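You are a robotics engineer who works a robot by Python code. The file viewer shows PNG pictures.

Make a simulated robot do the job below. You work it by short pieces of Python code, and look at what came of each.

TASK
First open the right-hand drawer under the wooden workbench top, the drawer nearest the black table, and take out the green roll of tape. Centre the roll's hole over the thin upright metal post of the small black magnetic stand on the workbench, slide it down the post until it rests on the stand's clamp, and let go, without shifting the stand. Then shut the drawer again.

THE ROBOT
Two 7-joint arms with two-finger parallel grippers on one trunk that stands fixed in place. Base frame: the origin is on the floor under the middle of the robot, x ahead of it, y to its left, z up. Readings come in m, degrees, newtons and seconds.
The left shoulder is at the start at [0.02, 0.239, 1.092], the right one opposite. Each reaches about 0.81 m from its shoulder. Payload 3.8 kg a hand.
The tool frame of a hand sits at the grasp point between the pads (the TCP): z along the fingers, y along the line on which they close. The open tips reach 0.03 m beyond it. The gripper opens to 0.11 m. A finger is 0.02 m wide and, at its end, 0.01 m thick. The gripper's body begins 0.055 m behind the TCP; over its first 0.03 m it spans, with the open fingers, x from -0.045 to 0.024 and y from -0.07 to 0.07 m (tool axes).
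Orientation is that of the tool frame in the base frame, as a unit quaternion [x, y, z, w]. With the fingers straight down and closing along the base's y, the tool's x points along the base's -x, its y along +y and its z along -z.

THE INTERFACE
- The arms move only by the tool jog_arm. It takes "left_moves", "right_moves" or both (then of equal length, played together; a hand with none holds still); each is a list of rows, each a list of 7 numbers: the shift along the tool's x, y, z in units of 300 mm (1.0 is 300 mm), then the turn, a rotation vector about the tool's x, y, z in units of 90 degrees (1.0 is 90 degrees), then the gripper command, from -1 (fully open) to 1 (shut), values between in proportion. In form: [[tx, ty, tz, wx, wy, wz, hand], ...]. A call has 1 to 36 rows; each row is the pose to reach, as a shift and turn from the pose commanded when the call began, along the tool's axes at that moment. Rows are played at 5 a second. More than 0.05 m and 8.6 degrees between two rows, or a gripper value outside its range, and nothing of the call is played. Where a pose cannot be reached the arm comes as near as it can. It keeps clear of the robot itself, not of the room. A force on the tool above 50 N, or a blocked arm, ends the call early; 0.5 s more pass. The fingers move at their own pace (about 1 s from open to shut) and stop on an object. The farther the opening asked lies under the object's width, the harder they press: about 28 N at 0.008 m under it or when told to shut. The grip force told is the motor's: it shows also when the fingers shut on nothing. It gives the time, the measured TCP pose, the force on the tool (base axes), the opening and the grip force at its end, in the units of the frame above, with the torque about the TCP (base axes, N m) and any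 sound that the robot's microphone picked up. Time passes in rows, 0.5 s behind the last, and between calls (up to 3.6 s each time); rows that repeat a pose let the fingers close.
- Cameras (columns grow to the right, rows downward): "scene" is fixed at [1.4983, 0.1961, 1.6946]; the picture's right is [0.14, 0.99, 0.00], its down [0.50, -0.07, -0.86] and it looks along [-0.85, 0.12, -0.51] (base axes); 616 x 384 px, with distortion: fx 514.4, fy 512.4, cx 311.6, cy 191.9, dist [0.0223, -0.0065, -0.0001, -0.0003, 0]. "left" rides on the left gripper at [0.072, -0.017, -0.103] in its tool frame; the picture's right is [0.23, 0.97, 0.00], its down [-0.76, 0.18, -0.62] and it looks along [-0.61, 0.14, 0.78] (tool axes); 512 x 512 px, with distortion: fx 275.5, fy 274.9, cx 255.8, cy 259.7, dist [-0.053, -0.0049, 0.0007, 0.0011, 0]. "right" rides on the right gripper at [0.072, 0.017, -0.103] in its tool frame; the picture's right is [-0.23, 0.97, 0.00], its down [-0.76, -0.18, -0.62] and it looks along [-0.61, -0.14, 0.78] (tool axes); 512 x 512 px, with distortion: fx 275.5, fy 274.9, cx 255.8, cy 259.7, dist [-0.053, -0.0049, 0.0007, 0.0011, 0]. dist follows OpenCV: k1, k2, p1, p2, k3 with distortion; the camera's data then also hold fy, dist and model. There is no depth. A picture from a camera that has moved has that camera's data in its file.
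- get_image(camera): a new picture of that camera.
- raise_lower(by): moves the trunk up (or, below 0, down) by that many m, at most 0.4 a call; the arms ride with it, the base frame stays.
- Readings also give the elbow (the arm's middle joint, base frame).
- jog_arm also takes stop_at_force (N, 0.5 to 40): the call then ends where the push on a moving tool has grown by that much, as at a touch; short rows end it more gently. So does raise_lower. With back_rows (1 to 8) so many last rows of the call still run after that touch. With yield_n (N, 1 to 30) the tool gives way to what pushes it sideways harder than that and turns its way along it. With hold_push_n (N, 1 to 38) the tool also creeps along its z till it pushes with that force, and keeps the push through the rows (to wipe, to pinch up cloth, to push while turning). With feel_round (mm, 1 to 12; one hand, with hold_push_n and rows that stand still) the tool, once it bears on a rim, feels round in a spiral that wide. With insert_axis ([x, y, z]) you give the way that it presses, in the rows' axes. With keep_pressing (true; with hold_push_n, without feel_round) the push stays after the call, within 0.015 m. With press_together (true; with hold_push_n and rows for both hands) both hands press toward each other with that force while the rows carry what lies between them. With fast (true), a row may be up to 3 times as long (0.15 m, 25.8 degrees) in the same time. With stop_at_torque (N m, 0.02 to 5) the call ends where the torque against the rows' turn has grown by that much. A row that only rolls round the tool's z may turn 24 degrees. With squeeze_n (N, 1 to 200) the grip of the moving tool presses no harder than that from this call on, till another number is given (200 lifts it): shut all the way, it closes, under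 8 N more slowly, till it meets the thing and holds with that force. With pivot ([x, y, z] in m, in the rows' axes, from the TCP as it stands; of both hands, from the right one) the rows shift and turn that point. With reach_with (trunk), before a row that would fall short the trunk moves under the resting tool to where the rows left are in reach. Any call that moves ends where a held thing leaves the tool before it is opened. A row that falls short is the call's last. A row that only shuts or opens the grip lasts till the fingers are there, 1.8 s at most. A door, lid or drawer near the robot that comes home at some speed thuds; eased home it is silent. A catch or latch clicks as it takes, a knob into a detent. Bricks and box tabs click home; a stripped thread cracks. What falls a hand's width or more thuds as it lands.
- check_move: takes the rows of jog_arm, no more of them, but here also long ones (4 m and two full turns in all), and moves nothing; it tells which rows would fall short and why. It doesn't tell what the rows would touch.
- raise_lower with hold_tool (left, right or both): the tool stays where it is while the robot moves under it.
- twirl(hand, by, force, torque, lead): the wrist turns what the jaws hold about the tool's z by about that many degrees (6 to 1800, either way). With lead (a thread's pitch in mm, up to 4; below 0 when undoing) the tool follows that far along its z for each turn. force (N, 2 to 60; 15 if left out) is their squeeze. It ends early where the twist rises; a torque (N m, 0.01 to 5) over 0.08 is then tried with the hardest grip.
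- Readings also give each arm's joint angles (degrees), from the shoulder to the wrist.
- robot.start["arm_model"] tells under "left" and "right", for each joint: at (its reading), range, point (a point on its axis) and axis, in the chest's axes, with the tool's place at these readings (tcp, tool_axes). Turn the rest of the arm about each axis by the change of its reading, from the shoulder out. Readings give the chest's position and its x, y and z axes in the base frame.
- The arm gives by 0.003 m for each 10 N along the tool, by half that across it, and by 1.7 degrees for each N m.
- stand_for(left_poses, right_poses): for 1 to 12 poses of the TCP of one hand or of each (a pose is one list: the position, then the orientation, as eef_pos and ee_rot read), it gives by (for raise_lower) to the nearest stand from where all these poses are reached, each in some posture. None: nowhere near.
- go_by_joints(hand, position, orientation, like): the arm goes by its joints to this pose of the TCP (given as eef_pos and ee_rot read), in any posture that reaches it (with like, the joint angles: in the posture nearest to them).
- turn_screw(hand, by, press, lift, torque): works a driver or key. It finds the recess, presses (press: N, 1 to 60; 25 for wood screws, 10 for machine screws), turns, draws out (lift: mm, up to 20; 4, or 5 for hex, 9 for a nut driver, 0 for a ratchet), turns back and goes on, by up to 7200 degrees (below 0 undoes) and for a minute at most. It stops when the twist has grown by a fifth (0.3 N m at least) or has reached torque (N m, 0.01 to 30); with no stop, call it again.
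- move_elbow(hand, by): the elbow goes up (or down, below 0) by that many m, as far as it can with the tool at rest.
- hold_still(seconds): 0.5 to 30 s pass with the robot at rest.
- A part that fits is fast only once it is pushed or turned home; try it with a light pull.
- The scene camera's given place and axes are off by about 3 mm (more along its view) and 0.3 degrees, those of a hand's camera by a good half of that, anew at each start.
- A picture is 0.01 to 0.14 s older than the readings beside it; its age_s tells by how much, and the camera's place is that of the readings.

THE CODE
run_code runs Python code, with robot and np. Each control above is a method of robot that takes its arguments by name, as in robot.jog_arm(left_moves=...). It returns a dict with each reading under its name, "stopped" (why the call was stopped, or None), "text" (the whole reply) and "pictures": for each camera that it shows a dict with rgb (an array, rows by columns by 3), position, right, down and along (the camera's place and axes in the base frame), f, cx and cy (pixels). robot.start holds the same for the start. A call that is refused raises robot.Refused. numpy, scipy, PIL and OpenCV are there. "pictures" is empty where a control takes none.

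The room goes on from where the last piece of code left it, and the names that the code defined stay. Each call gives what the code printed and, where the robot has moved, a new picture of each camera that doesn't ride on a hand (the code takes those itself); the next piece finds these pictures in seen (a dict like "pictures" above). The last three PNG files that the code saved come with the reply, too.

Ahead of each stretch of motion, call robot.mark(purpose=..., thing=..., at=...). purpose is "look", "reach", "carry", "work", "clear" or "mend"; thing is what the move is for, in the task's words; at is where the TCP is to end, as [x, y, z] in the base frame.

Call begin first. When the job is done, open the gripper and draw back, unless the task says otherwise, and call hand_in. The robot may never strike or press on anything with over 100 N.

Request:
begin()

```text
The code runs in /workdir/runs/start0.
time_s: 0.0
left_eef_pos: [0.2986, 0.4043, 1.1986]
left_ee_rot: [0.001, 1.0, -0.001, 0.0]
left_wrist_force: [-0.4, -0.4, 0.3]
left_wrist_torque: [0.03, -0.02, 0.02]
left_finger_gap: 0.1101
left_grip_force: 0.1
left_joint angles: [5.5, 126.4, 21.1, 101.5, 132.6, -104.6, 22.5]
left_elbow: [0.0262, 0.493, 1.294]
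right_eef_pos: [0.4209, 0.0106, 1.2568]
right_ee_rot: [0.0, 1.0, 0.0, -0.001]
right_wrist_force: [-1.0, 0.5, -0.4]
right_wrist_torque: [-0.03, -0.02, -0.01]
right_finger_gap: 0.1099
right_grip_force: 0.1
right_joint angles: [131.5, -2.2, -90.2, 47.7, -55.8, 115.2, -122.4]
right_elbow: [0.2595, -0.1966, 1.306]
trunk travel left (down, up): [-0.189, 0.381]
chest position: [0.0008, -0.0003, 1.0924]
chest axes: [[1.0, 0.0, 0.0], [0.0, 1.0, 0.0], [0.0, 0.0, 1.0]]
at 0 s; pictures: scene
```

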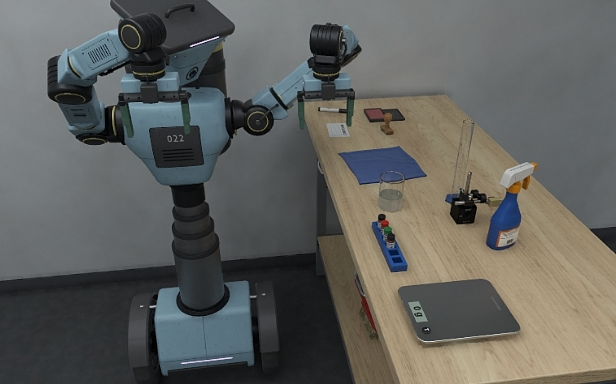

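```python
from PIL import Image
import cv2, json
print(robot.start.keys())
print(robot.start['arm_model'])
def save(p,name,scale=2,crop=None):
    im=Image.fromarray(p['rgb'])
    if crop: im=im.crop(crop)
    im=im.resize((int(im.width*scale),int(im.height*scale)),Image.LANCZOS); im.save(name)
P0={}
for c in ['scene','left','right']:
    r=robot.get_image(camera=c); p=r['pictures'][c]; P0[c]=p
    print({k:v for k,v in p.items() if k!='rgb'})
    save(p,c+'.png',2.5 if c=='scene' else 2)
```

```text
dict_keys(['stopped', 'text', 'time_s', 'left_eef_pos', 'left_ee_rot', 'left_wrist_force', 'left_wrist_torque', 'left_finger_gap', 'left_grip_force', 'left_joint angles', 'left_elbow', 'right_eef_pos', 'right_ee_rot', 'right_wrist_force', 'right_wrist_torque', 'right_finger_gap', 'right_grip_force', 'right_joint angles', 'right_elbow', 'trunk travel left (down, up)', 'chest position', 'chest axes', 'pictures', 'arm_model'])
{'left': {'at': [5.49, 126.41, 21.12, 101.54, 132.56, -104.6, 22.51], 'range': [[-66.0, 170.0], [-23.0, 147.0], [-147.0, 147.0], [2.0, 144.0], [-164.0, 164.0], [-115.0, 115.0], [-172.0, 172.0]], 'point': [[0.02, 0.1698, 0.0], [0.02, 0.2388, 0.0], [0.0145, 0.3166, 0.0571], [0.0283, 0.4919, 0.2017], [0.1172, 0.4787, 0.245], [0.2981, 0.4037, 0.296], [0.2981, 0.4037, 0.241]], 'axis': [[0.0, -1.0, 0.0], [0.9954, 0.0, 0.0957], [0.0568, -0.8048, -0.5909], [0.4304, 0.5537, -0.7128], [-0.894, 0.3705, -0.2521], [-0.3829, -0.9238, 0.0], [0.0, 0.0, 1.0]], 'slides': [False, False, False, False, False, False, False], 'tcp': [0.2981, 0.4037, 0.106], 'tool_axes': [[-1.0, 0.0, 0.0], [0.0, 1.0, 0.0], [0.0, 0.0, -1.0]]}, 'right': {'at': [131.52, -2.16, -90.21, 47.69, -55.81, 115.16, -122.37], 'range': [[-66.0, 170.0], [-23.0, 147.0], [-147.0, 147.0], [2.0, 144.0], [-164.0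, 164.0], [-115.0, 115.0], [-172.0, 172.0]], 'point': [[0.02, -0.1698, 0.0], [0.02, -0.2388, 0.0], [0.0924, -0.2352, 0.0641], [0.2604, -0.1971, 0.2127], [0.3235, -0.1434, 0.2683], [0.4215, 0.0113, 0.3544], [0.4215, 0.0113, 0.2994]], 'axis': [[0.0, -1.0, 0.0], [0.6629, 0.0, -0.7487], [0.7482, 0.0377, 0.6624], [-0.663, 0.0037, 0.7486], [0.4845, 0.7644, 0.4253], [-0.8446, 0.5354, -0.0001], [0.0001, 0.0001, -1.0]], 'slides': [False, False, False, False, False, False, False], 'tcp': [0.4215, 0.0114, 0.1644], 'tool_axes': [[-1.0, 0.0, -0.0001], [0.0, 1.0, 0.0001], [0.0001, 0.0001, -1.0]]}}
{'position': array([1.4983, 0.1961, 1.6946]), 'right': array([0.1397, 0.9902, 0.    ]), 'down': array([ 0.5038, -0.0711, -0.8609]), 'along': array([-0.8524,  0.1202, -0.5088]), 'f': 514.4, 'cx': 311.6, 'cy': 191.9, 'fy': 512.4, 'dist': array([ 0.0223, -0.0065, -0.0001, -0.0003,  0.    ]), 'model': 'radial', 'age_s': 0.105}
{'position': array([0.2248, 0.3877, 1.3026]), 'right': array([-0.2264,  0.974 ,  0.0013]), 'down': array([0.763 , 0.1765, 0.6218]), 'along': array([ 0.6054,  0.1418, -0.7832]), 'f': 275.5, 'cx': 255.8, 'cy': 259.7, 'fy': 274.9, 'dist': array([-0.053 , -0.0049,  0.0007,  0.0011,  0.    ]), 'model': 'radial', 'age_s': 0.111}
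{'position': array([0.3489, 0.0268, 1.3601]), 'right': array([0.228 , 0.9736, 0.0018]), 'down': array([ 0.7619, -0.1796,  0.6223]), 'along': array([ 0.6062, -0.1405, -0.7828]), 'f': 275.5, 'cx': 255.8, 'cy': 259.7, 'fy': 274.9, 'dist': array([-0.053 , -0.0049,  0.0007,  0.0011,  0.    ]), 'model': 'radial', 'age_s': 0.138}
at 0 s; pictures: scene.png, left.png, right.png
```

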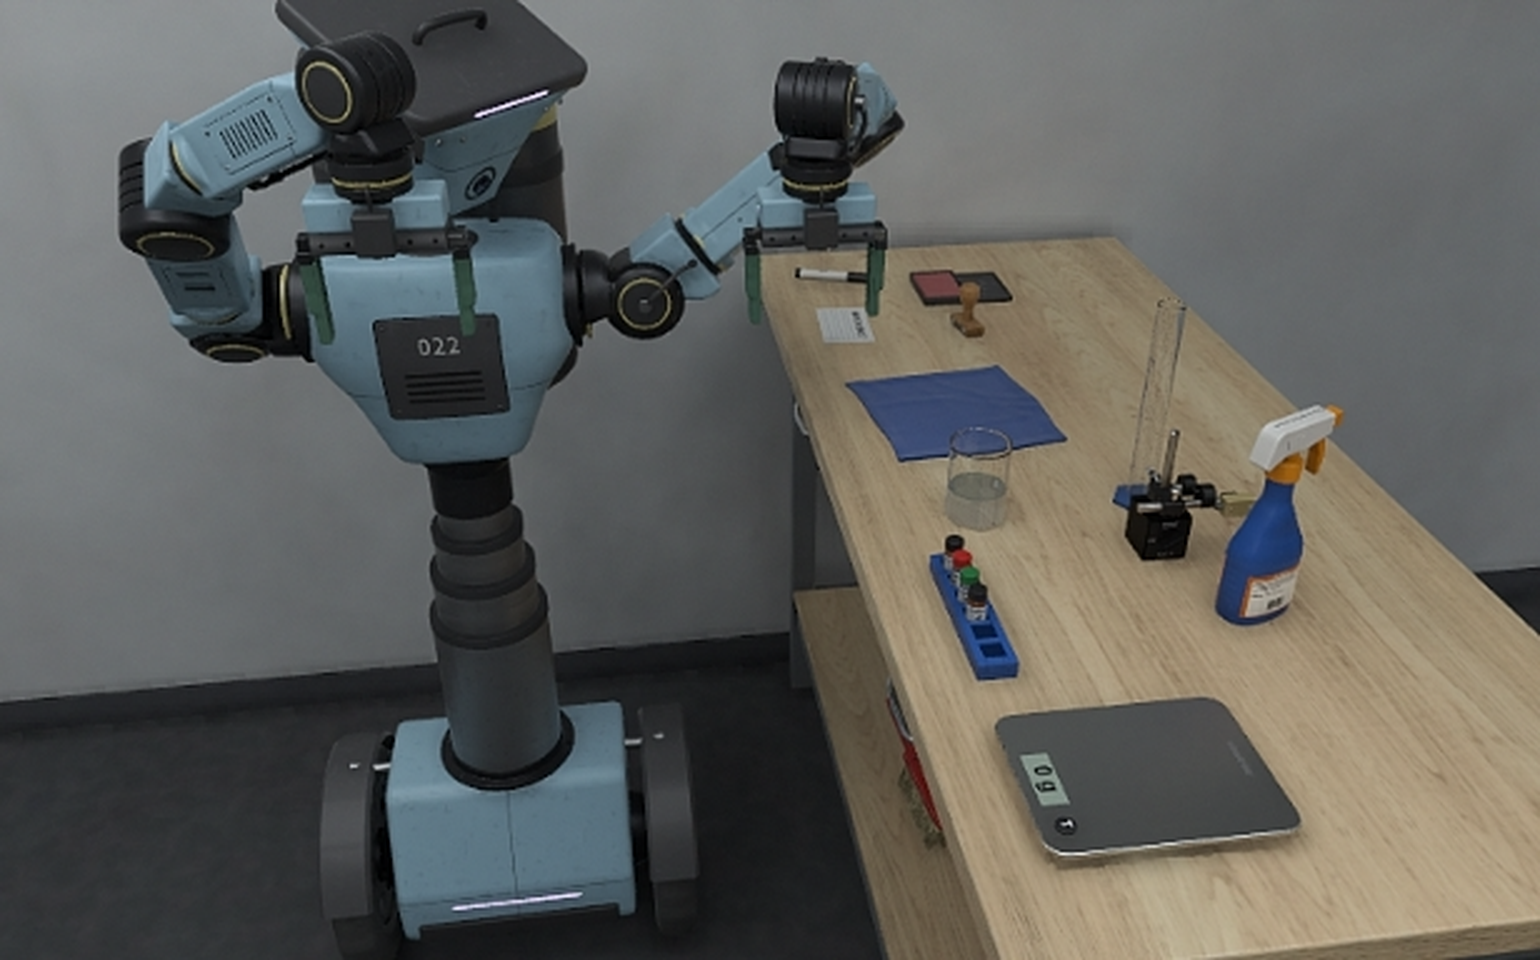

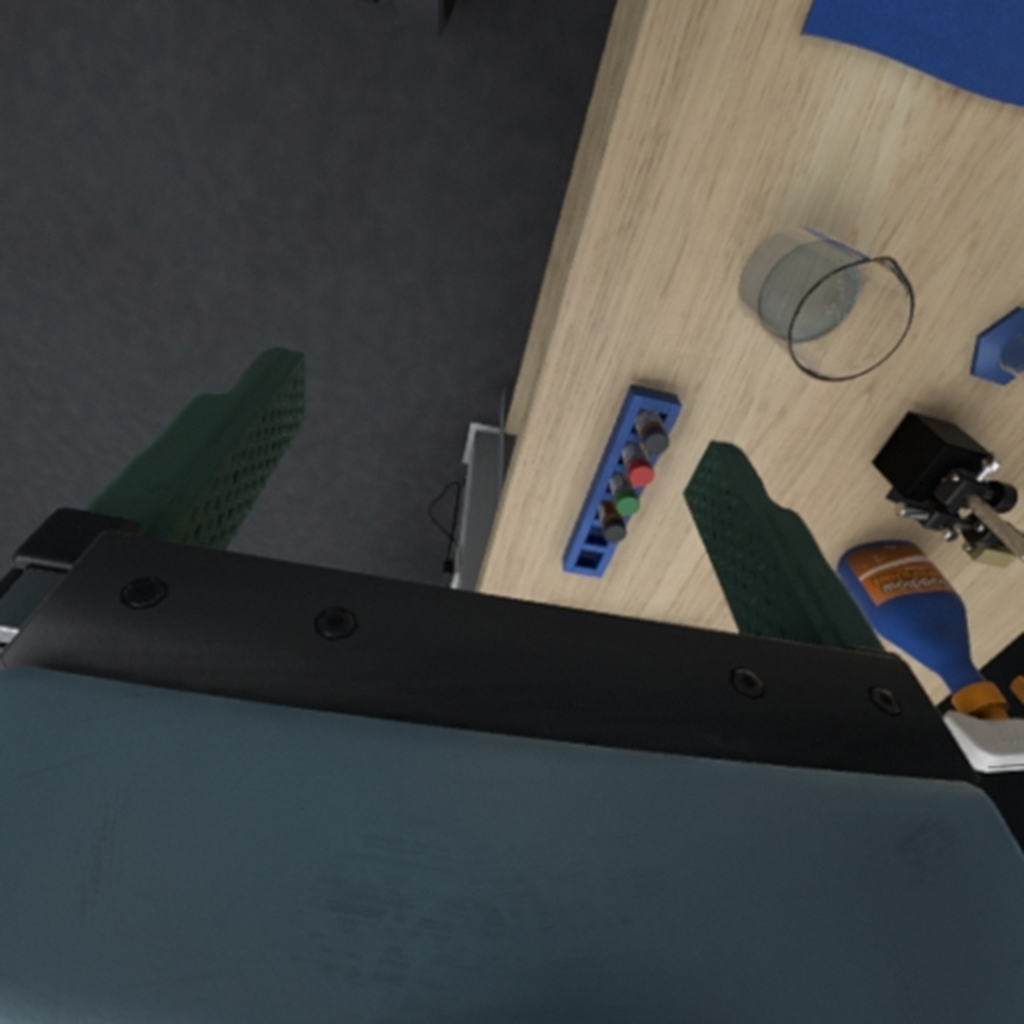

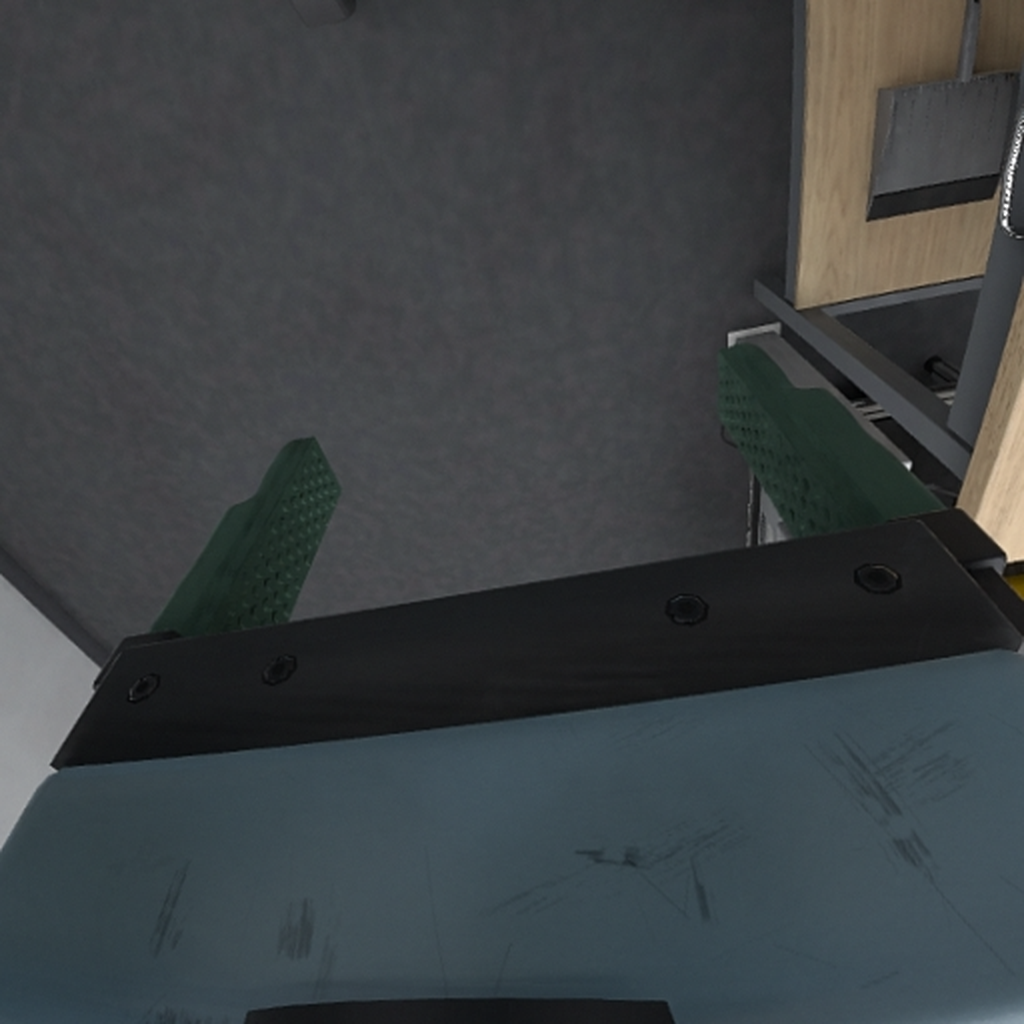

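```python
from scipy.spatial.transform import Rotation as Rot, Slerp
def K(p): return np.array([[p['f'],0,p['cx']],[0,p['fy'],p['cy']],[0,0,1.]])
def ray(p,u,v):
    n=cv2.undistortPoints(np.array([[[u,v]]],float),K(p),np.array(p['dist'],float))[0,0]
    d=n[0]*np.array(p['right'])+n[1]*np.array(p['down'])+np.array(p['along'])
    return np.array(p['position'],float),d/np.linalg.norm(d)
def proj(p,X):
    X=np.atleast_2d(np.array(X,float))-p['position']
    C=np.stack([X@p['right'],X@p['down'],X@p['along']],1)
    uv,_=cv2.projectPoints(C,np.zeros(3),np.zeros(3),K(p),np.array(p['dist'],float))
    return uv[:,0]
def tri(*rays):
    A=np.zeros((3,3));b=np.zeros(3)
    for o,d in rays:
        M=np.eye(3)-np.outer(d,d);A+=M;b+=M@o
    X=np.linalg.solve(A,b)
    return X,[round(float(np.linalg.norm(np.cross(X-o,d))),4) for o,d in rays]
def onplane(p,u,v,ax,val):
    o,d=ray(p,u,v); return o+d*(val-o[ax])/d[ax]
def zoom(p,name,box,s=8,grid=10,gain=1.0):
    x0,y0,x1,y1=box
    a=p['rgb'][y0:y1,x0:x1].astype(float)
    if gain!=1: a=255*(a/255)**(1/gain)
    a=cv2.resize(a.astype(np.uint8),None,fx=s,fy=s,interpolation=cv2.INTER_CUBIC)
    for x in range((x0//grid+1)*grid,x1,grid):
        X=int((x-x0+.5)*s); cv2.line(a,(X,0),(X,8),(255,255,0),1); cv2.putText(a,str(x),(X-12,20),0,.4,(255,255,0),1)
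        for y in range((y0//grid+1)*grid,y1,grid):
            cv2.circle(a,(X,int((y-y0+.5)*s)),1,(255,0,255),-1)
    for y in range((y0//grid+1)*grid,y1,grid):
        Y=int((y-y0+.5)*s); cv2.line(a,(0,Y),(8,Y),(255,255,0),1); cv2.putText(a,str(y),(10,Y+4),0,.4,(255,255,0),1)
    Image.fromarray(a).save(name)
np.set_printoptions(precision=4,suppress=True)
zoom(P0['scene'],'a.png',(420,150,540,260),9,gain=1.4)
zoom(P0['left'],'b.png',(412,180,512,300),9,gain=1.4)
zoom(P0['scene'],'c.png',(310,230,430,384),7,gain=1.4)
S,L,R=P0['scene'],P0['left'],P0['right']
for n,a,b in [('red cap',(962/2.5,557/2.5),(641/2,474/2)),('green cap',(970/2.5,574/2.5),(627/2,503/2)),('cloth corner',(899/2.5,460/2.5),(803/2,33/2)),('rack corner',(978/2.5,671/2.5),(564/2,570/2))]:
    print(n,tri(ray(S,a[0]-.3,a[1]-.3),ray(L,b[0]-.25,b[1]-.25)))
```

```text
red cap (array([0.431 , 0.5373, 0.9498]), [0.0005, 0.0005])
green cap (array([0.4607, 0.5375, 0.9486]), [0.0002, 0.0002])
cloth corner (array([0.1526, 0.5362, 0.9092]), [0.0018, 0.0018])
rack corner (array([0.5725, 0.5188, 0.9155]), [0.0018, 0.0018])
at 0 s; pictures: a.png, b.png, c.png
```

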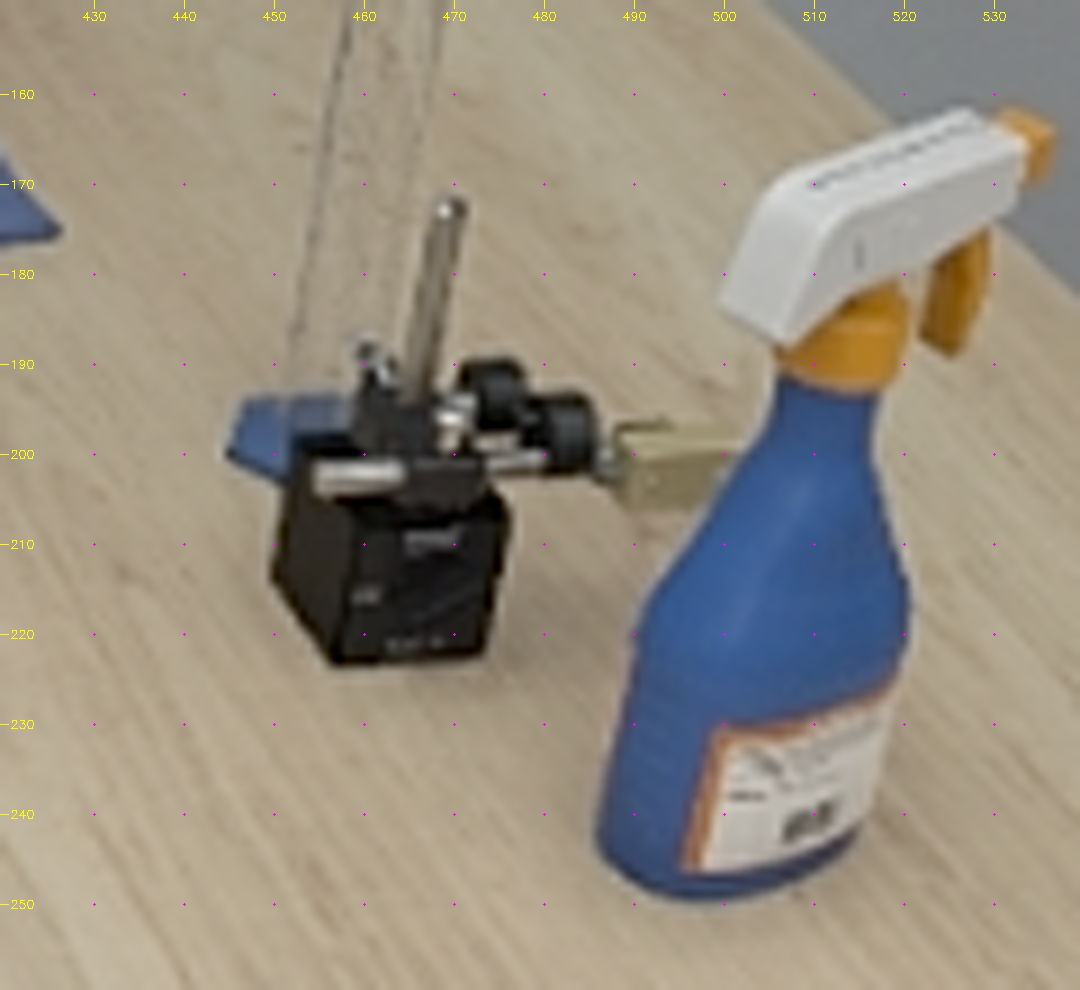

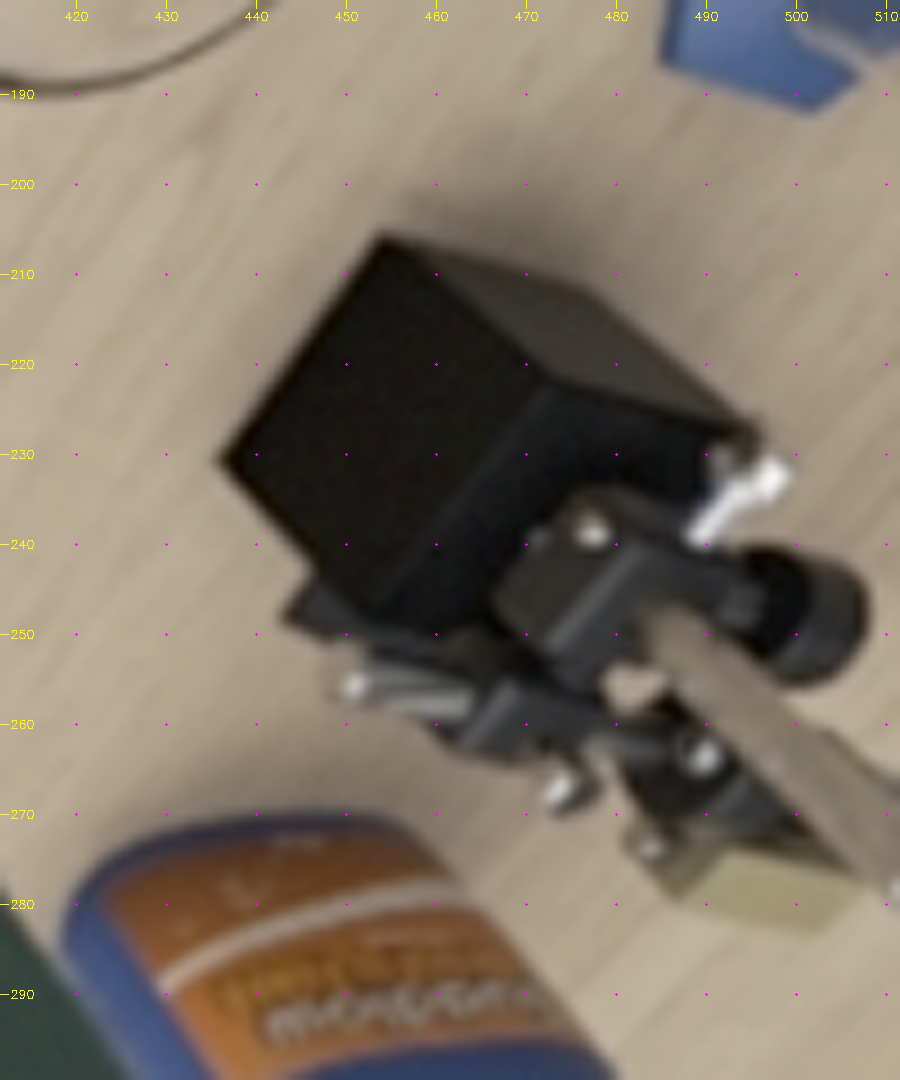

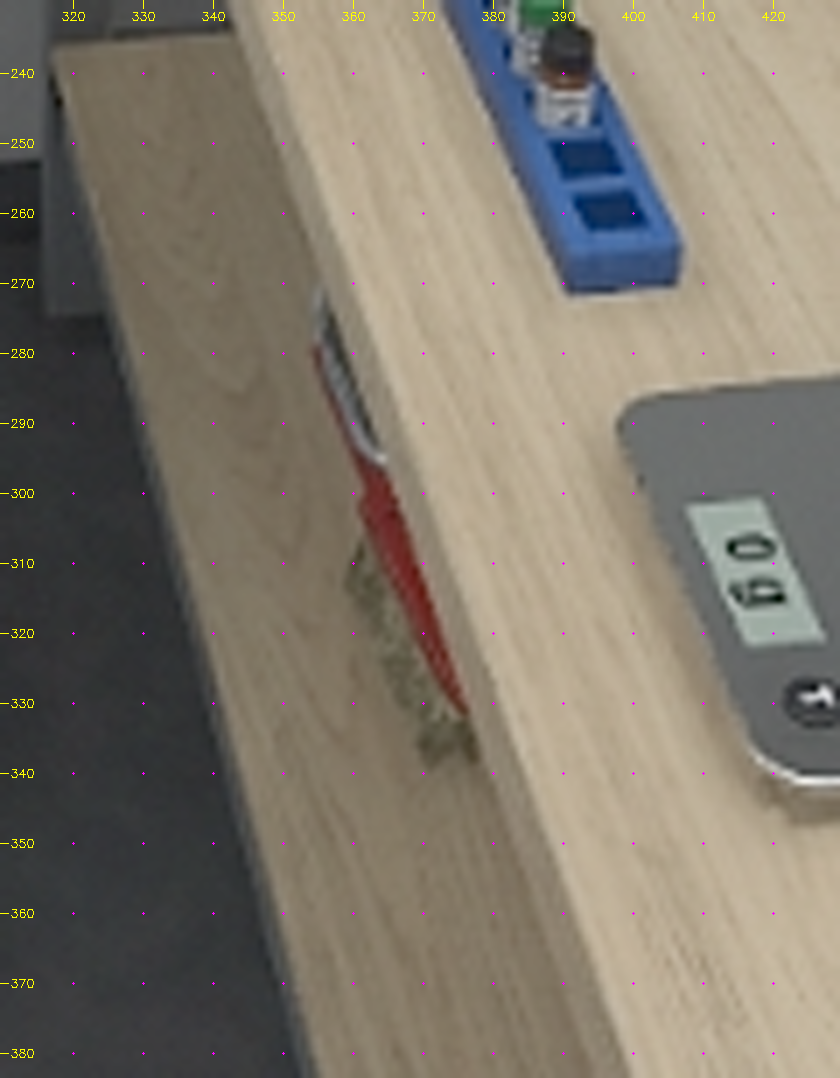

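```python
zoom(R,'a.png',(452,30,512,150),9,gain=1.3)
zoom(S,'b.png',(345,260,385,310),18,grid=5,gain=1.3)
zoom(S,'c.png',(300,140,350,200),14,grid=5,gain=1.5)
print('stand corner near',tri(ray(S,456.5,223.3),ray(L,436,230.7)))
print('stand corner far',tri(ray(S,449.7,214),ray(L,454,205.5)))
for u,v in [(400,383),(361,270),(348,232),(306,104)]:
    print('edge S',onplane(S,u,v,2,0.90))
for u,v in [(655/2,0),(480/2,590/2),(540/2,380/2)]:
    print('edge L',onplane(L,u,v,2,0.90))
print('bench end',onplane(S,615,369,2,.9),onplane(S,447,95,2,.9))
print('post base',tri(ray(S,465.8,194),ray(L,487,251)))
o=tri(ray(S,465.8,194),ray(L,487,251))[0]
print('post top',onplane(S,469.6,172.3,0,o[0]))
print('cyl base',onplane(S,455.5,198,2,.905),'bottle',onplane(S,500,243,2,.9))
print('beaker',onplane(S,390,206,2,.9))
```

```text
stand corner near (array([0.3984, 0.7505, 0.9051]), [0.0001, 0.0001])
stand corner far (array([0.3484, 0.751 , 0.9035]), [0.0004, 0.0004])
edge S [0.8836 0.4486 0.9   ]
edge S [0.5518 0.4499 0.9   ]
edge S [0.3907 0.4508 0.9   ]
edge S [-0.5701  0.4636  0.9   ]
edge L [0.1595 0.4542 0.9   ]
edge L [0.6349 0.4498 0.9   ]
edge L [0.3956 0.4506 0.9   ]
bench end [0.9072 0.8634 0.9   ] [-0.5912  1.0994  0.9   ]
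post base (array([0.3754, 0.7754, 0.9848]), [0.0021, 0.0021])
post top [0.3754 0.7739 1.0498]
cyl base [0.2701 0.7985 0.905 ] bottle [0.494  0.8308 0.9   ]
beaker [0.2787 0.5977 0.9   ]
at 0 s; pictures: a.png, b.png, c.png
```

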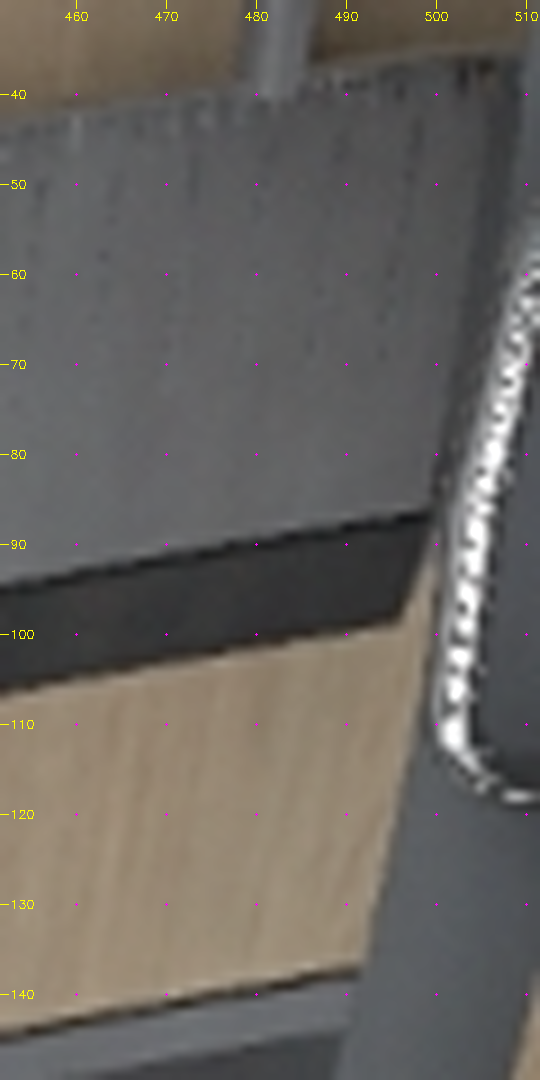

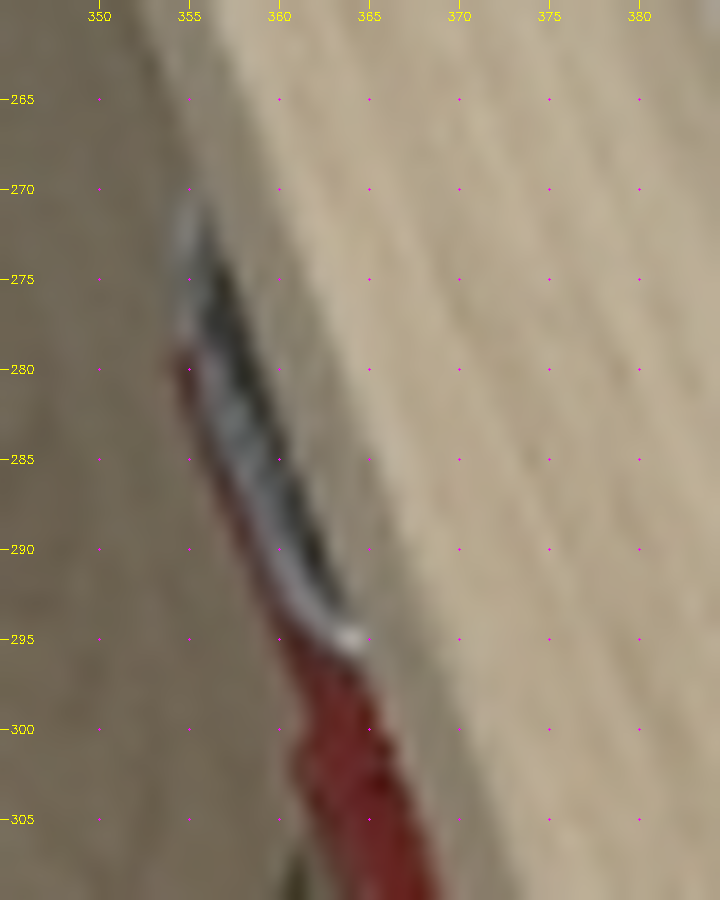

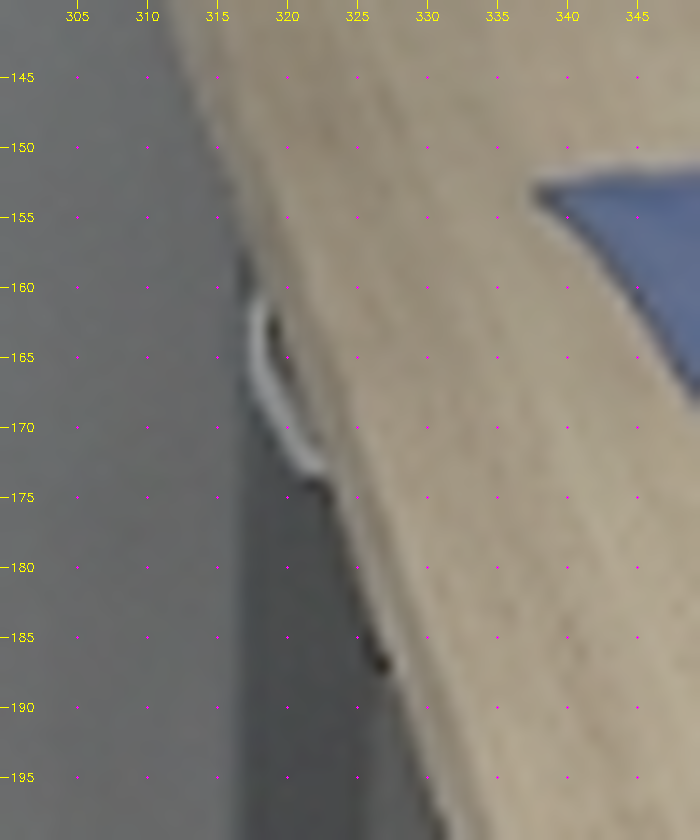

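```python
print(tri(ray(S,364,295),ray(R,508,117.8)))
print(tri(ray(S,361.5,293),ray(R,502.5,112)))
for z in [0.76,0.78,0.79,0.80,0.81,0.82]:
    print(z)
    print(' S',[onplane(S,u,v,2,z)[:2] for u,v in [(355,271),(355,277),(357.5,284),(360,290.5),(362,293.5),(364,295)]])
    print(' R',[onplane(R,u,v,2,z)[:2] for u,v in [(511,58),(508,68),(504.5,86),(502,104),(502,111),(505,116),(510,118)]])
    print(' S2',[onplane(S,u,v,2,z)[:2] for u,v in [(318.3,161),(318,166),(319.5,170),(322,173)]])
print('drawer bottom edge R', [onplane(R,u,v,1,.48) for u,v in [(509,40),(497,110),(474,210)]])
print('top edge R',[onplane(R,u,v,1,.45) for u,v in [(511,148),(479,253),(511,195),(489,258)]])
print('shelf',[onplane(R,u,v,1,.49) for u,v in [(402,0),(397,153)]])
print('leg foot',onplane(R,378,141,2,0))
```

```text
(array([0.5448, 0.4664, 0.8157]), [0.0041, 0.0041])
(array([0.5336, 0.4605, 0.8103]), [0.001, 0.001])
0.76
 S [array([0.3871, 0.4768]), array([0.4127, 0.4713]), array([0.4425, 0.4718]), array([0.4693, 0.4728]), array([0.4817, 0.4755]), array([0.4882, 0.4794])]
 R [array([0.4489, 0.4976]), array([0.4664, 0.4947]), array([0.4991, 0.4941]), array([0.5338, 0.4965]), array([0.5481, 0.4998]), array([0.5596, 0.5091]), array([0.5656, 0.5216])]
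 S2 [array([-0.3038,  0.4771]), array([-0.2615,  0.4695]), array([-0.2279,  0.4702]), array([-0.2025,  0.4759])]
0.78
 S [array([0.4108, 0.4708]), array([0.4359, 0.4654]), array([0.4651, 0.4659]), array([0.4913, 0.4669]), array([0.5035, 0.4695]), array([0.5098, 0.4733])]
 R [array([0.4456, 0.4819]), array([0.4625, 0.4791]), array([0.4941, 0.4785]), array([0.5276, 0.4808]), array([0.5414, 0.484 ]), array([0.5526, 0.493 ]), array([0.5584, 0.5051])]
 S2 [array([-0.2652,  0.4711]), array([-0.2239,  0.4637]), array([-0.1909,  0.4644]), array([-0.1661,  0.47  ])]
0.79
 S [array([0.4227, 0.4678]), array([0.4475, 0.4625]), array([0.4764, 0.463 ]), array([0.5024, 0.4639]), array([0.5144, 0.4665]), array([0.5207, 0.4703])]
 R [array([0.4439, 0.4741]), array([0.4605, 0.4713]), array([0.4916, 0.4708]), array([0.5245, 0.473 ]), array([0.5381, 0.4762]), array([0.5491, 0.485 ]), array([0.5548, 0.4969])]
 S2 [array([-0.2459,  0.4681]), array([-0.205 ,  0.4607]), array([-0.1725,  0.4614]), array([-0.1479,  0.467 ])]
0.8
 S [array([0.4346, 0.4648]), array([0.4591, 0.4595]), array([0.4877, 0.46  ]), array([0.5134, 0.4609]), array([0.5252, 0.4635]), array([0.5315, 0.4673])]
 R [array([0.4423, 0.4662]), array([0.4585, 0.4635]), array([0.4891, 0.463 ]), array([0.5214, 0.4652]), array([0.5348, 0.4683]), array([0.5456, 0.477 ]), array([0.5512, 0.4886])]
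 S2 [array([-0.2266,  0.4651]), array([-0.1862,  0.4578]), array([-0.154 ,  0.4585]), array([-0.1297,  0.464 ])]
0.81
 S [array([0.4465, 0.4618]), array([0.4707, 0.4566]), array([0.499 , 0.4571]), array([0.5244, 0.458 ]), array([0.5361, 0.4605]), array([0.5423, 0.4642])]
 R [array([0.4406, 0.4584]), array([0.4566, 0.4557]), array([0.4866, 0.4552]), array([0.5184, 0.4574]), array([0.5315, 0.4604]), array([0.542 , 0.4689]), array([0.5476, 0.4804])]
 S2 [array([-0.2074,  0.4621]), array([-0.1674,  0.4549]), array([-0.1355,  0.4556]), array([-0.1115,  0.461 ])]
0.82
 S [array([0.4584, 0.4588]), array([0.4824, 0.4536]), array([0.5103, 0.4541]), array([0.5354, 0.455 ]), array([0.547 , 0.4575]), array([0.5531, 0.4612])]
 R [array([0.4389, 0.4505]), array([0.4546, 0.4479]), array([0.4841, 0.4474]), array([0.5153, 0.4495]), array([0.5282, 0.4525]), array([0.5385, 0.4609]), array([0.544 , 0.4722])]
 S2 [array([-0.1881,  0.4591]), array([-0.1486,  0.452 ]), array([-0.1171,  0.4526]), array([-0.0933,  0.458 ])]
drawer bottom edge R [array([0.4156, 0.48  , 0.7703]), array([0.5408, 0.48  , 0.7706]), array([0.773 , 0.48  , 0.7739])]
top edge R [array([0.5829, 0.45  , 0.8671]), array([0.8309, 0.45  , 0.8664]), array([0.6633, 0.45  , 0.8993]), array([0.8201, 0.45  , 0.8987])]
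shelf [array([0.3118, 0.49  , 0.2738]), array([0.7926, 0.49  , 0.2798])]
leg foot [0.8289 0.5156 0.    ]
at 0 s; pictures: none, as the robot has not moved
```

```python
AM=robot.start['arm_model']
def fk(q,hand='left',chest=np.array([0.0008,-0.0003,1.0924])):
    m=AM[hand]; Rm=np.eye(3); t=np.zeros(3); pts=[]
    for i in range(7):
        p=np.array(m['point'][i]); a=np.array(m['axis'][i]); a=a/np.linalg.norm(a)
        pts.append(Rm@p+t+chest)
        Ri=Rot.from_rotvec(a*np.radians(q[i]-m['at'][i])).as_matrix()
        t=Rm@(p-Ri@p)+t; Rm=Rm@Ri
    return Rm@np.array(m['tcp'])+t+chest, Rot.from_matrix(Rm@np.array(m['tool_axes']).T), np.array(pts)
last=robot.start
cmd={'p':np.array(last['left_eef_pos'],float),'R':Rot.from_quat(last['left_ee_rot']),'g':-1.0}
def gcmd(gap): return float(np.clip(1-2*gap/0.11,-1,1))
def torows(poses,base=None):
    base=base or cmd
    out=[]
    for p,Rr,g in poses:
        d=base['R'].inv().apply(np.array(p)-base['p'])/0.3
        w=(base['R'].inv()*Rr).as_rotvec()/(np.pi/2)
        out.append([float(x) for x in (*d,*w,g)])
    return out
from scipy.ndimage import gaussian_filter1d
def plan(wps,v=0.035,w=7.5,smooth=0.0,base=None,ease=True):
    """wps: (pos,Rot,grip); polyline, corners rounded, eased ends"""
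    base=base or cmd
    W=[(base['p'],base['R'],base['g'])]+[(np.array(p,float),r,g) for p,r,g in wps]
    T=[0]
    for a,b in zip(W[:-1],W[1:]):
        T.append(T[-1]+max(np.linalg.norm(b[0]-a[0])/v,np.degrees((a[1].inv()*b[1]).magnitude())/w,1e-2))
    T=np.array(T); N=600; tt=np.linspace(0,T[-1],N)
    Pp=np.stack([np.interp(tt,T,[x[0][k] for x in W]) for k in range(3)],1)
    G=np.interp(tt,T,[x[2] for x in W])
    if smooth>0:
        sg=smooth/T[-1]*N; pad=min(int(4*sg)+1,N-1)
        ext=np.vstack([2*Pp[0]-Pp[pad:0:-1],Pp,2*Pp[-1]-Pp[-2:-pad-2:-1]])
        Pp=gaussian_filter1d(ext,sg,axis=0,mode='nearest')[pad:-pad]; Pp[-1]=W[-1][0]
    sl=Slerp(T,Rot.concatenate([x[1] for x in W]))
    n=int(np.ceil(T[-1]+(1.6 if ease else 0))); n=max(n,1)
    sp=np.ones(n)
    if ease and n>=4: sp[0]=sp[-1]=0.4; sp[1]=sp[-2]=0.8
    s=np.minimum(np.cumsum(sp)/sp.sum()*T[-1],T[-1])
    return [(np.array([np.interp(x,tt,Pp[:,k]) for k in range(3)]),sl(x),float(np.interp(x,tt,G))) for x in s]
def show(r):
    print('t',r['time_s'],'stopped:',r['stopped'])
    for k in ['left_eef_pos','left_ee_rot','left_wrist_force','left_wrist_torque','left_finger_gap','left_grip_force','left_joint angles','left_elbow','chest position']: print(' ',k,r.get(k))
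def play(poses,**kw):
    global last
    r=robot.jog_arm(left_moves=torows(poses),**kw); last=r
    if r['stopped'] or 'yield_n' in kw or 'hold_push_n' in kw:
        cmd.update(p=np.array(r['left_eef_pos'],float),R=Rot.from_quat(r['left_ee_rot']),g=poses[-1][2])
    else: cmd.update(p=np.array(poses[-1][0],float),R=poses[-1][1],g=poses[-1][2])
    print('\n'.join(l for l in r['text'].split('\n') if not l.startswith('right_') and not l.startswith('chest axes')))
    return r
R0=Rot.from_quat([0,1,0,0])
def Rh(tilt,yaw):  # toward +y, tilted down, then turned about the closing axis toward +x
    return Rot.from_euler('x',90-tilt,degrees=True)*R0*Rot.from_euler('y',-yaw,degrees=True)
for tilt,yaw in [(20,0),(20,20),(10,25),(25,25)]:
    Rg=Rh(tilt,yaw); z=Rg.apply([0,0,1]); H=np.array([0.485,0.457,0.807]); g=H-0.012*z
    poses=[(g-0.10*z+[0,0,0.1],Rg,0),(g-0.08*z,Rg,0),(g,Rg,0)]+[(g+[0,-d,0],Rg,1) for d in (.1,.2,.25,.3,.35)]
    print(tilt,yaw,z, robot.check_move(left_moves=torows(poses))['text'])
```

```text
20 0 [ 0.      0.9397 -0.342 ] left hand would fall short: row 1, 2, 3, 4, 5, 6, 7, 8 (row 1: joint 1, 2, 6 at its end (1 is at the shoulder); short by 0.039 m and 9.0 degrees; another posture of the arm reaches the last pose; with reach_with the robot looks for a place from which the rows are in reach)
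20 20 [ 0.342   0.883  -0.3214] left hand would fall short: row 2, 3, 4, 5, 6, 7, 8 (row 2: joint 1, 2 at its end (1 is at the shoulder); short by 0.094 m and 0.0 degrees; another posture of the arm reaches the last pose; with reach_with the robot looks for a place from which the rows are in reach)
10 25 [ 0.4226  0.8925 -0.1574] left hand would fall short: row 1, 2, 3, 4, 5, 6, 7, 8 (row 1: joint 1, 2, 6 at its end (1 is at the shoulder); short by 0.017 m and 5.0 degrees; another posture of the arm reaches the last pose; with reach_with the robot looks for a place from which the rows are in reach)
25 25 [ 0.4226  0.8214 -0.383 ] left hand would fall short: row 2, 3, 4, 5, 6, 7, 8 (row 2: joint 1, 2 at its end (1 is at the shoulder); short by 0.043 m and 0.0 degrees; another posture of the arm reaches the last pose; with reach_with the robot looks for a place from which the rows are in reach)
at 0 s; pictures: scene
```

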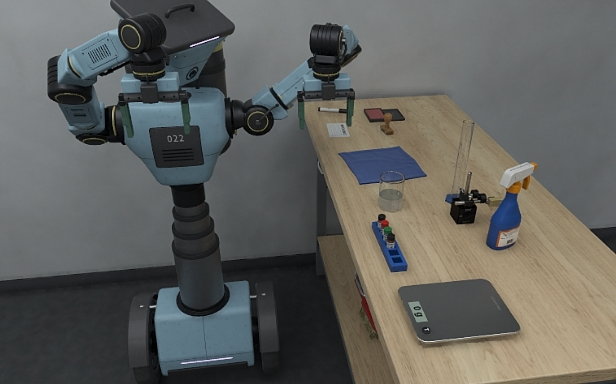

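```python
from scipy.optimize import least_squares
m=AM['left']; lim=np.array(m['range']); PT=np.array(m['point']); AX=np.array(m['axis']); AX/=np.linalg.norm(AX,axis=1)[:,None]; AT=np.array(m['at'])
KK=[np.array([[0,-a[2],a[1]],[a[2],0,-a[0]],[-a[1],a[0],0]]) for a in AX]; K2=[k@k for k in KK]
TA=np.array(m['tool_axes']).T; TC=np.array(m['tcp']); I3=np.eye(3)
def fkf(q,cz=1.0924):
    ch=np.array([0.0008,-0.0003,cz]); Rm=I3; t=np.zeros(3); pts=np.zeros((7,3)); axs=np.zeros((7,3))
    th=np.radians(np.array(q)-AT)
    for i in range(7):
        pts[i]=Rm@PT[i]+t+ch; axs[i]=Rm@AX[i]
        Ri=I3+np.sin(th[i])*KK[i]+(1-np.cos(th[i]))*K2[i]
        t=Rm@(PT[i]-Ri@PT[i])+t; Rm=Rm@Ri
    return Rm@TC+t+ch,Rm@TA,pts,axs
def ik(p,Rr,q0,cz=1.0924,it=80,mar=3):
    q=np.array(q0,float); Rt=Rr.as_matrix()
    for _ in range(it):
        x,Rm,pts,axs=fkf(q,cz)
        e=np.r_[p-x,0.3*cv2.Rodrigues(Rt@Rm.T)[0][:,0]]
        if np.linalg.norm(e)<3e-4: return q,True
        J=np.vstack([np.cross(axs,x-pts).T,0.3*axs.T])
        dq=J.T@np.linalg.solve(J@J.T+1e-4*np.eye(6),e)
        blk=((q<=lim[:,0]+mar)&(dq<0))|((q>=lim[:,1]-mar)&(dq>0))
        if blk.any():
            J[:,blk]=0; dq=J.T@np.linalg.solve(J@J.T+1e-4*np.eye(6),e)
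        dq=np.degrees(dq); dq*=min(1,15/max(np.abs(dq).max(),1e-9))
        q=np.clip(q+dq,lim[:,0]+mar,lim[:,1]-mar)
    return q,False
rng=np.random.default_rng(0)
def sols(p,Rr,cz=1.0924,n=80):
    out=[]
    for _ in range(n):
        q,ok=ik(np.array(p),Rr,rng.uniform(lim[:,0],lim[:,1]),cz)
        if ok and all(np.abs(q-o).max()>20 for o in out): out.append(q)
    return sorted(out,key=lambda q:(np.sign(q[5]),q[1]))
def ps(p,Rr,cz=1.0924):
    for q in sols(p,Rr,cz): print('   ',np.round(q),'elbow',fkf(q,cz)[2][3].round(2))
Rg=Rh(25,20); z=Rg.apply([0,0,1]); g=H-0.012*z
print('grasp'); ps(g,Rg); print('pulled'); ps(g-[0,.28,0],Rg)
def Rd(tilt,az): # fingers down, leaning outward by tilt toward azimuth az
    return Rot.from_euler('z',az,degrees=True)*Rot.from_euler('y',-tilt,degrees=True)*R0
print(Rd(30,60).apply([0,0,1]))
print('tape'); ps([0.48,0.33,0.80],Rd(25,0))
print('post'); ps([0.375,0.775,1.01],Rd(25,80))
print('post high trunk'); ps([0.375,0.775,1.09],Rd(25,80),1.2)
```

```text
grasp
    [ 16.  -4.  12.  99. -60. -71. -29.] elbow [0.14 0.22 0.79]
    [ 20.  31. -23.  99. -31. -99.  -3.] elbow [0.14 0.4  0.84]
    [  99.   40. -143.   99.   40.  -93.   65.] elbow [0.28 0.43 1.11]
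    [  37.   48.  -54.   99.   -8. -106.   19.] elbow [0.18 0.46 0.92]
    [ 22. -20.  29.  99. 110.  55. 142.] elbow [0.16 0.14 0.82]
    [ 17.  22. -13.  99. 140.  93. 169.] elbow [0.13 0.35 0.81]
    [  96.   43. -139.   99. -143.   95. -117.] elbow [0.27 0.44 1.1 ]
    [  74.   52. -106.   99. -161.  104. -134.] elbow [0.23 0.48 1.02]
pulled
    [  25.   -9.  -33.   83.  -64. -110.   -4.] elbow [0.18 0.17 0.82]
    [  97.   -5. -141.   83.   76. -101.   76.] elbow [0.34 0.19 1.11]
    [  89.    3. -128.   83. -118.  112. -108.] elbow [0.34 0.23 1.07]
[ 0.25   0.433 -0.866]
tape
    [ 113.  -20.  144.  109.  -63.  -41. -103.] elbow [0.31 0.14 1.19]
    [  31.  -19.   35.  109.  -20. -102.  -40.] elbow [0.2  0.15 0.84]
    [  19.   18.    3.  109.   18. -103.    3.] elbow [0.15 0.34 0.81]
    [ 22.  41. -18. 109.  37. -91.  26.] elbow [0.14 0.44 0.87]
    [ 113.   54. -144.  109.   63.  -39.   69.] elbow [0.22 0.49 1.15]
    [ 48.  62. -59. 109.  52. -71.  45.] elbow [0.16 0.51 0.99]
    [  84.   64. -105.  109.   59.  -56.   57.] elbow [0.19 0.52 1.07]
    [ 65.  64. -80. 109.  56. -64.  51.] elbow [0.17 0.52 1.03]
    [-62. 131.  28. 109.  63. -34.  74.] elbow [0.23 0.47 1.17]
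    [113. -20. 144. 109. 117.  41.  77.] elbow [0.31 0.14 1.19]
    [ 32. -20.  36. 109. 160. 102. 140.] elbow [0.2  0.15 0.84]
    [  19.   30.   -7.  109. -151.   97. -164.] elbow [0.14 0.4  0.84]
    [ 113.   54. -144.  109. -117.   39. -111.] elbow [0.22 0.49 1.15]
    [  34.   55.  -40.  109. -132.   79. -141.] elbow [0.15 0.49 0.94]
    [  69.   65.  -86.  109. -123.   62. -128.] elbow [0.18 0.52 1.04]
    [ -57.  140.   17.  109. -119.   25.  -97.] elbow [0.25 0.44 1.21]
post
    [ 98.  27.  80.  55. -91. -74.  -3.] elbow [0.29 0.41 1.13]
    [ 124.   30.  117.   55. -146.  -52.   11.] elbow [0.25 0.42 1.23]
    [ 76.  35.  49.  55. -50. -95.   5.] elbow [0.27 0.44 1.05]
    [  67.   44.   32.   55.  -26. -102.   14.] elbow [0.23 0.47 1.03]
    [  58.   59.    7.   55.    9. -105.   32.] elbow [0.18 0.52 1.03]
    [  60.   68.  -13.   55.   30. -101.   42.] elbow [0.14 0.54 1.05]
    [ 141.   74. -144.   55.   82.  -79.   56.] elbow [0.1  0.54 1.16]
    [ 78.  77. -51.  55.  52. -94.  50.] elbow [0.12 0.55 1.09]
    [ 98.  79. -80.  55.  61. -90.  53.] elbow [0.11 0.55 1.11]
    [-34. 108.  27.  55.  86. -77.  57.] elbow [0.11 0.54 1.17]
    [-29. 121.  -6.  55. 114. -63.  54.] elbow [0.12 0.52 1.22]
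    [-39. 138. -36.  55. 161. -49.  36.] elbow [0.18 0.47 1.25]
    [  69.   41.   38.   55.  146.  101. -169.] elbow [0.25 0.46 1.03]
    [ 141.   42.  144.   55.  -18.   49. -144.] elbow [0.18 0.47 1.25]
    [  64.   72.  -26.   55. -141.   99. -135.] elbow [0.13 0.54 1.07]
    [ 141.   75. -143.   55.  -99.   80. -124.] elbow [0.1  0.54 1.16]
    [ 120.   78. -111.   55. -111.   86. -125.] elbow [0.11 0.55 1.13]
    [  90.   78.  -70.   55. -122.   92. -128.] elbow [0.11 0.55 1.1 ]
    [ -51.  103.   56.   55. -106.   84. -125.] elbow [0.1  0.55 1.14]
    [ -28.  119.   -2.   55.  -71.   65. -125.] elbow [0.12 0.52 1.21]
    [ -33.  130.  -22.   55.  -43.   54. -133.] elbow [0.15 0.49 1.25]
    [ -39.  138.  -36.   55.  -17.   49. -144.] elbow [0.18 0.47 1.25]
post high trunk
    [ 94.  26.  81.  57. -87. -73.  -3.] elbow [0.3  0.41 1.22]
    [ 109.   26.  101.   57. -115.  -59.   -0.] elbow [0.28 0.41 1.28]
    [ 119.   29.  115.   57. -138.  -50.    7.] elbow [0.26 0.42 1.32]
    [  56.   50.   24.   57.   -9. -103.   23.] elbow [0.2  0.49 1.11]
    [ 54.  71. -18.  57.  38. -97.  46.] elbow [0.13 0.54 1.16]
    [ 138.   76. -144.   57.   81.  -76.   58.] elbow [0.1  0.55 1.25]
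    [ 63.  76. -38.  57.  50. -93.  51.] elbow [0.12 0.55 1.18]
    [ 83.  80. -67.  57.  60. -88.  54.] elbow [0.11 0.55 1.2 ]
    [105.  80. -96.  57.  67. -85.  56.] elbow [0.1  0.55 1.22]
    [-63. 100.  68.  57.  71. -82.  57.] elbow [0.1  0.55 1.23]
    [-33. 109.  17.  57.  92. -71.  59.] elbow [0.11 0.54 1.28]
    [-32. 123. -12.  57. 121. -56.  54.] elbow [0.14 0.51 1.33]
    [-41. 137. -35.  57. 161. -45.  37.] elbow [0.19 0.47 1.35]
    [ 123.   31.  120.   57.   34.   48. -169.] elbow [0.25 0.43 1.33]
    [  65.   40.   40.   57.  148.   99. -168.] elbow [0.24 0.46 1.12]
    [  51.   62.    3.   57. -160.  102. -142.] elbow [0.15 0.52 1.13]
    [ 134.   77. -137.   57. -101.   78. -122.] elbow [0.1  0.55 1.25]
    [  67.   77.  -43.   57. -128.   92. -129.] elbow [0.11 0.55 1.18]
    [ 109.   80. -102.   57. -112.   84. -124.] elbow [0.1  0.55 1.22]
    [  94.   80.  -82.   57. -117.   86. -125.] elbow [0.1  0.55 1.21]
    [ -63.  100.   68.   57. -109.   82. -123.] elbow [0.1  0.55 1.23]
    [ -33.  109.   16.   57.  -88.   70. -121.] elbow [0.11 0.54 1.28]
    [ -32.  124.  -13.   57.  -57.   55. -127.] elbow [0.14 0.51 1.33]
    [ -44.  140.  -41.   57.   -7.   44. -149.] elbow [0.2  0.46 1.35]
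at 0 s; pictures: none, as the robot has not moved
```

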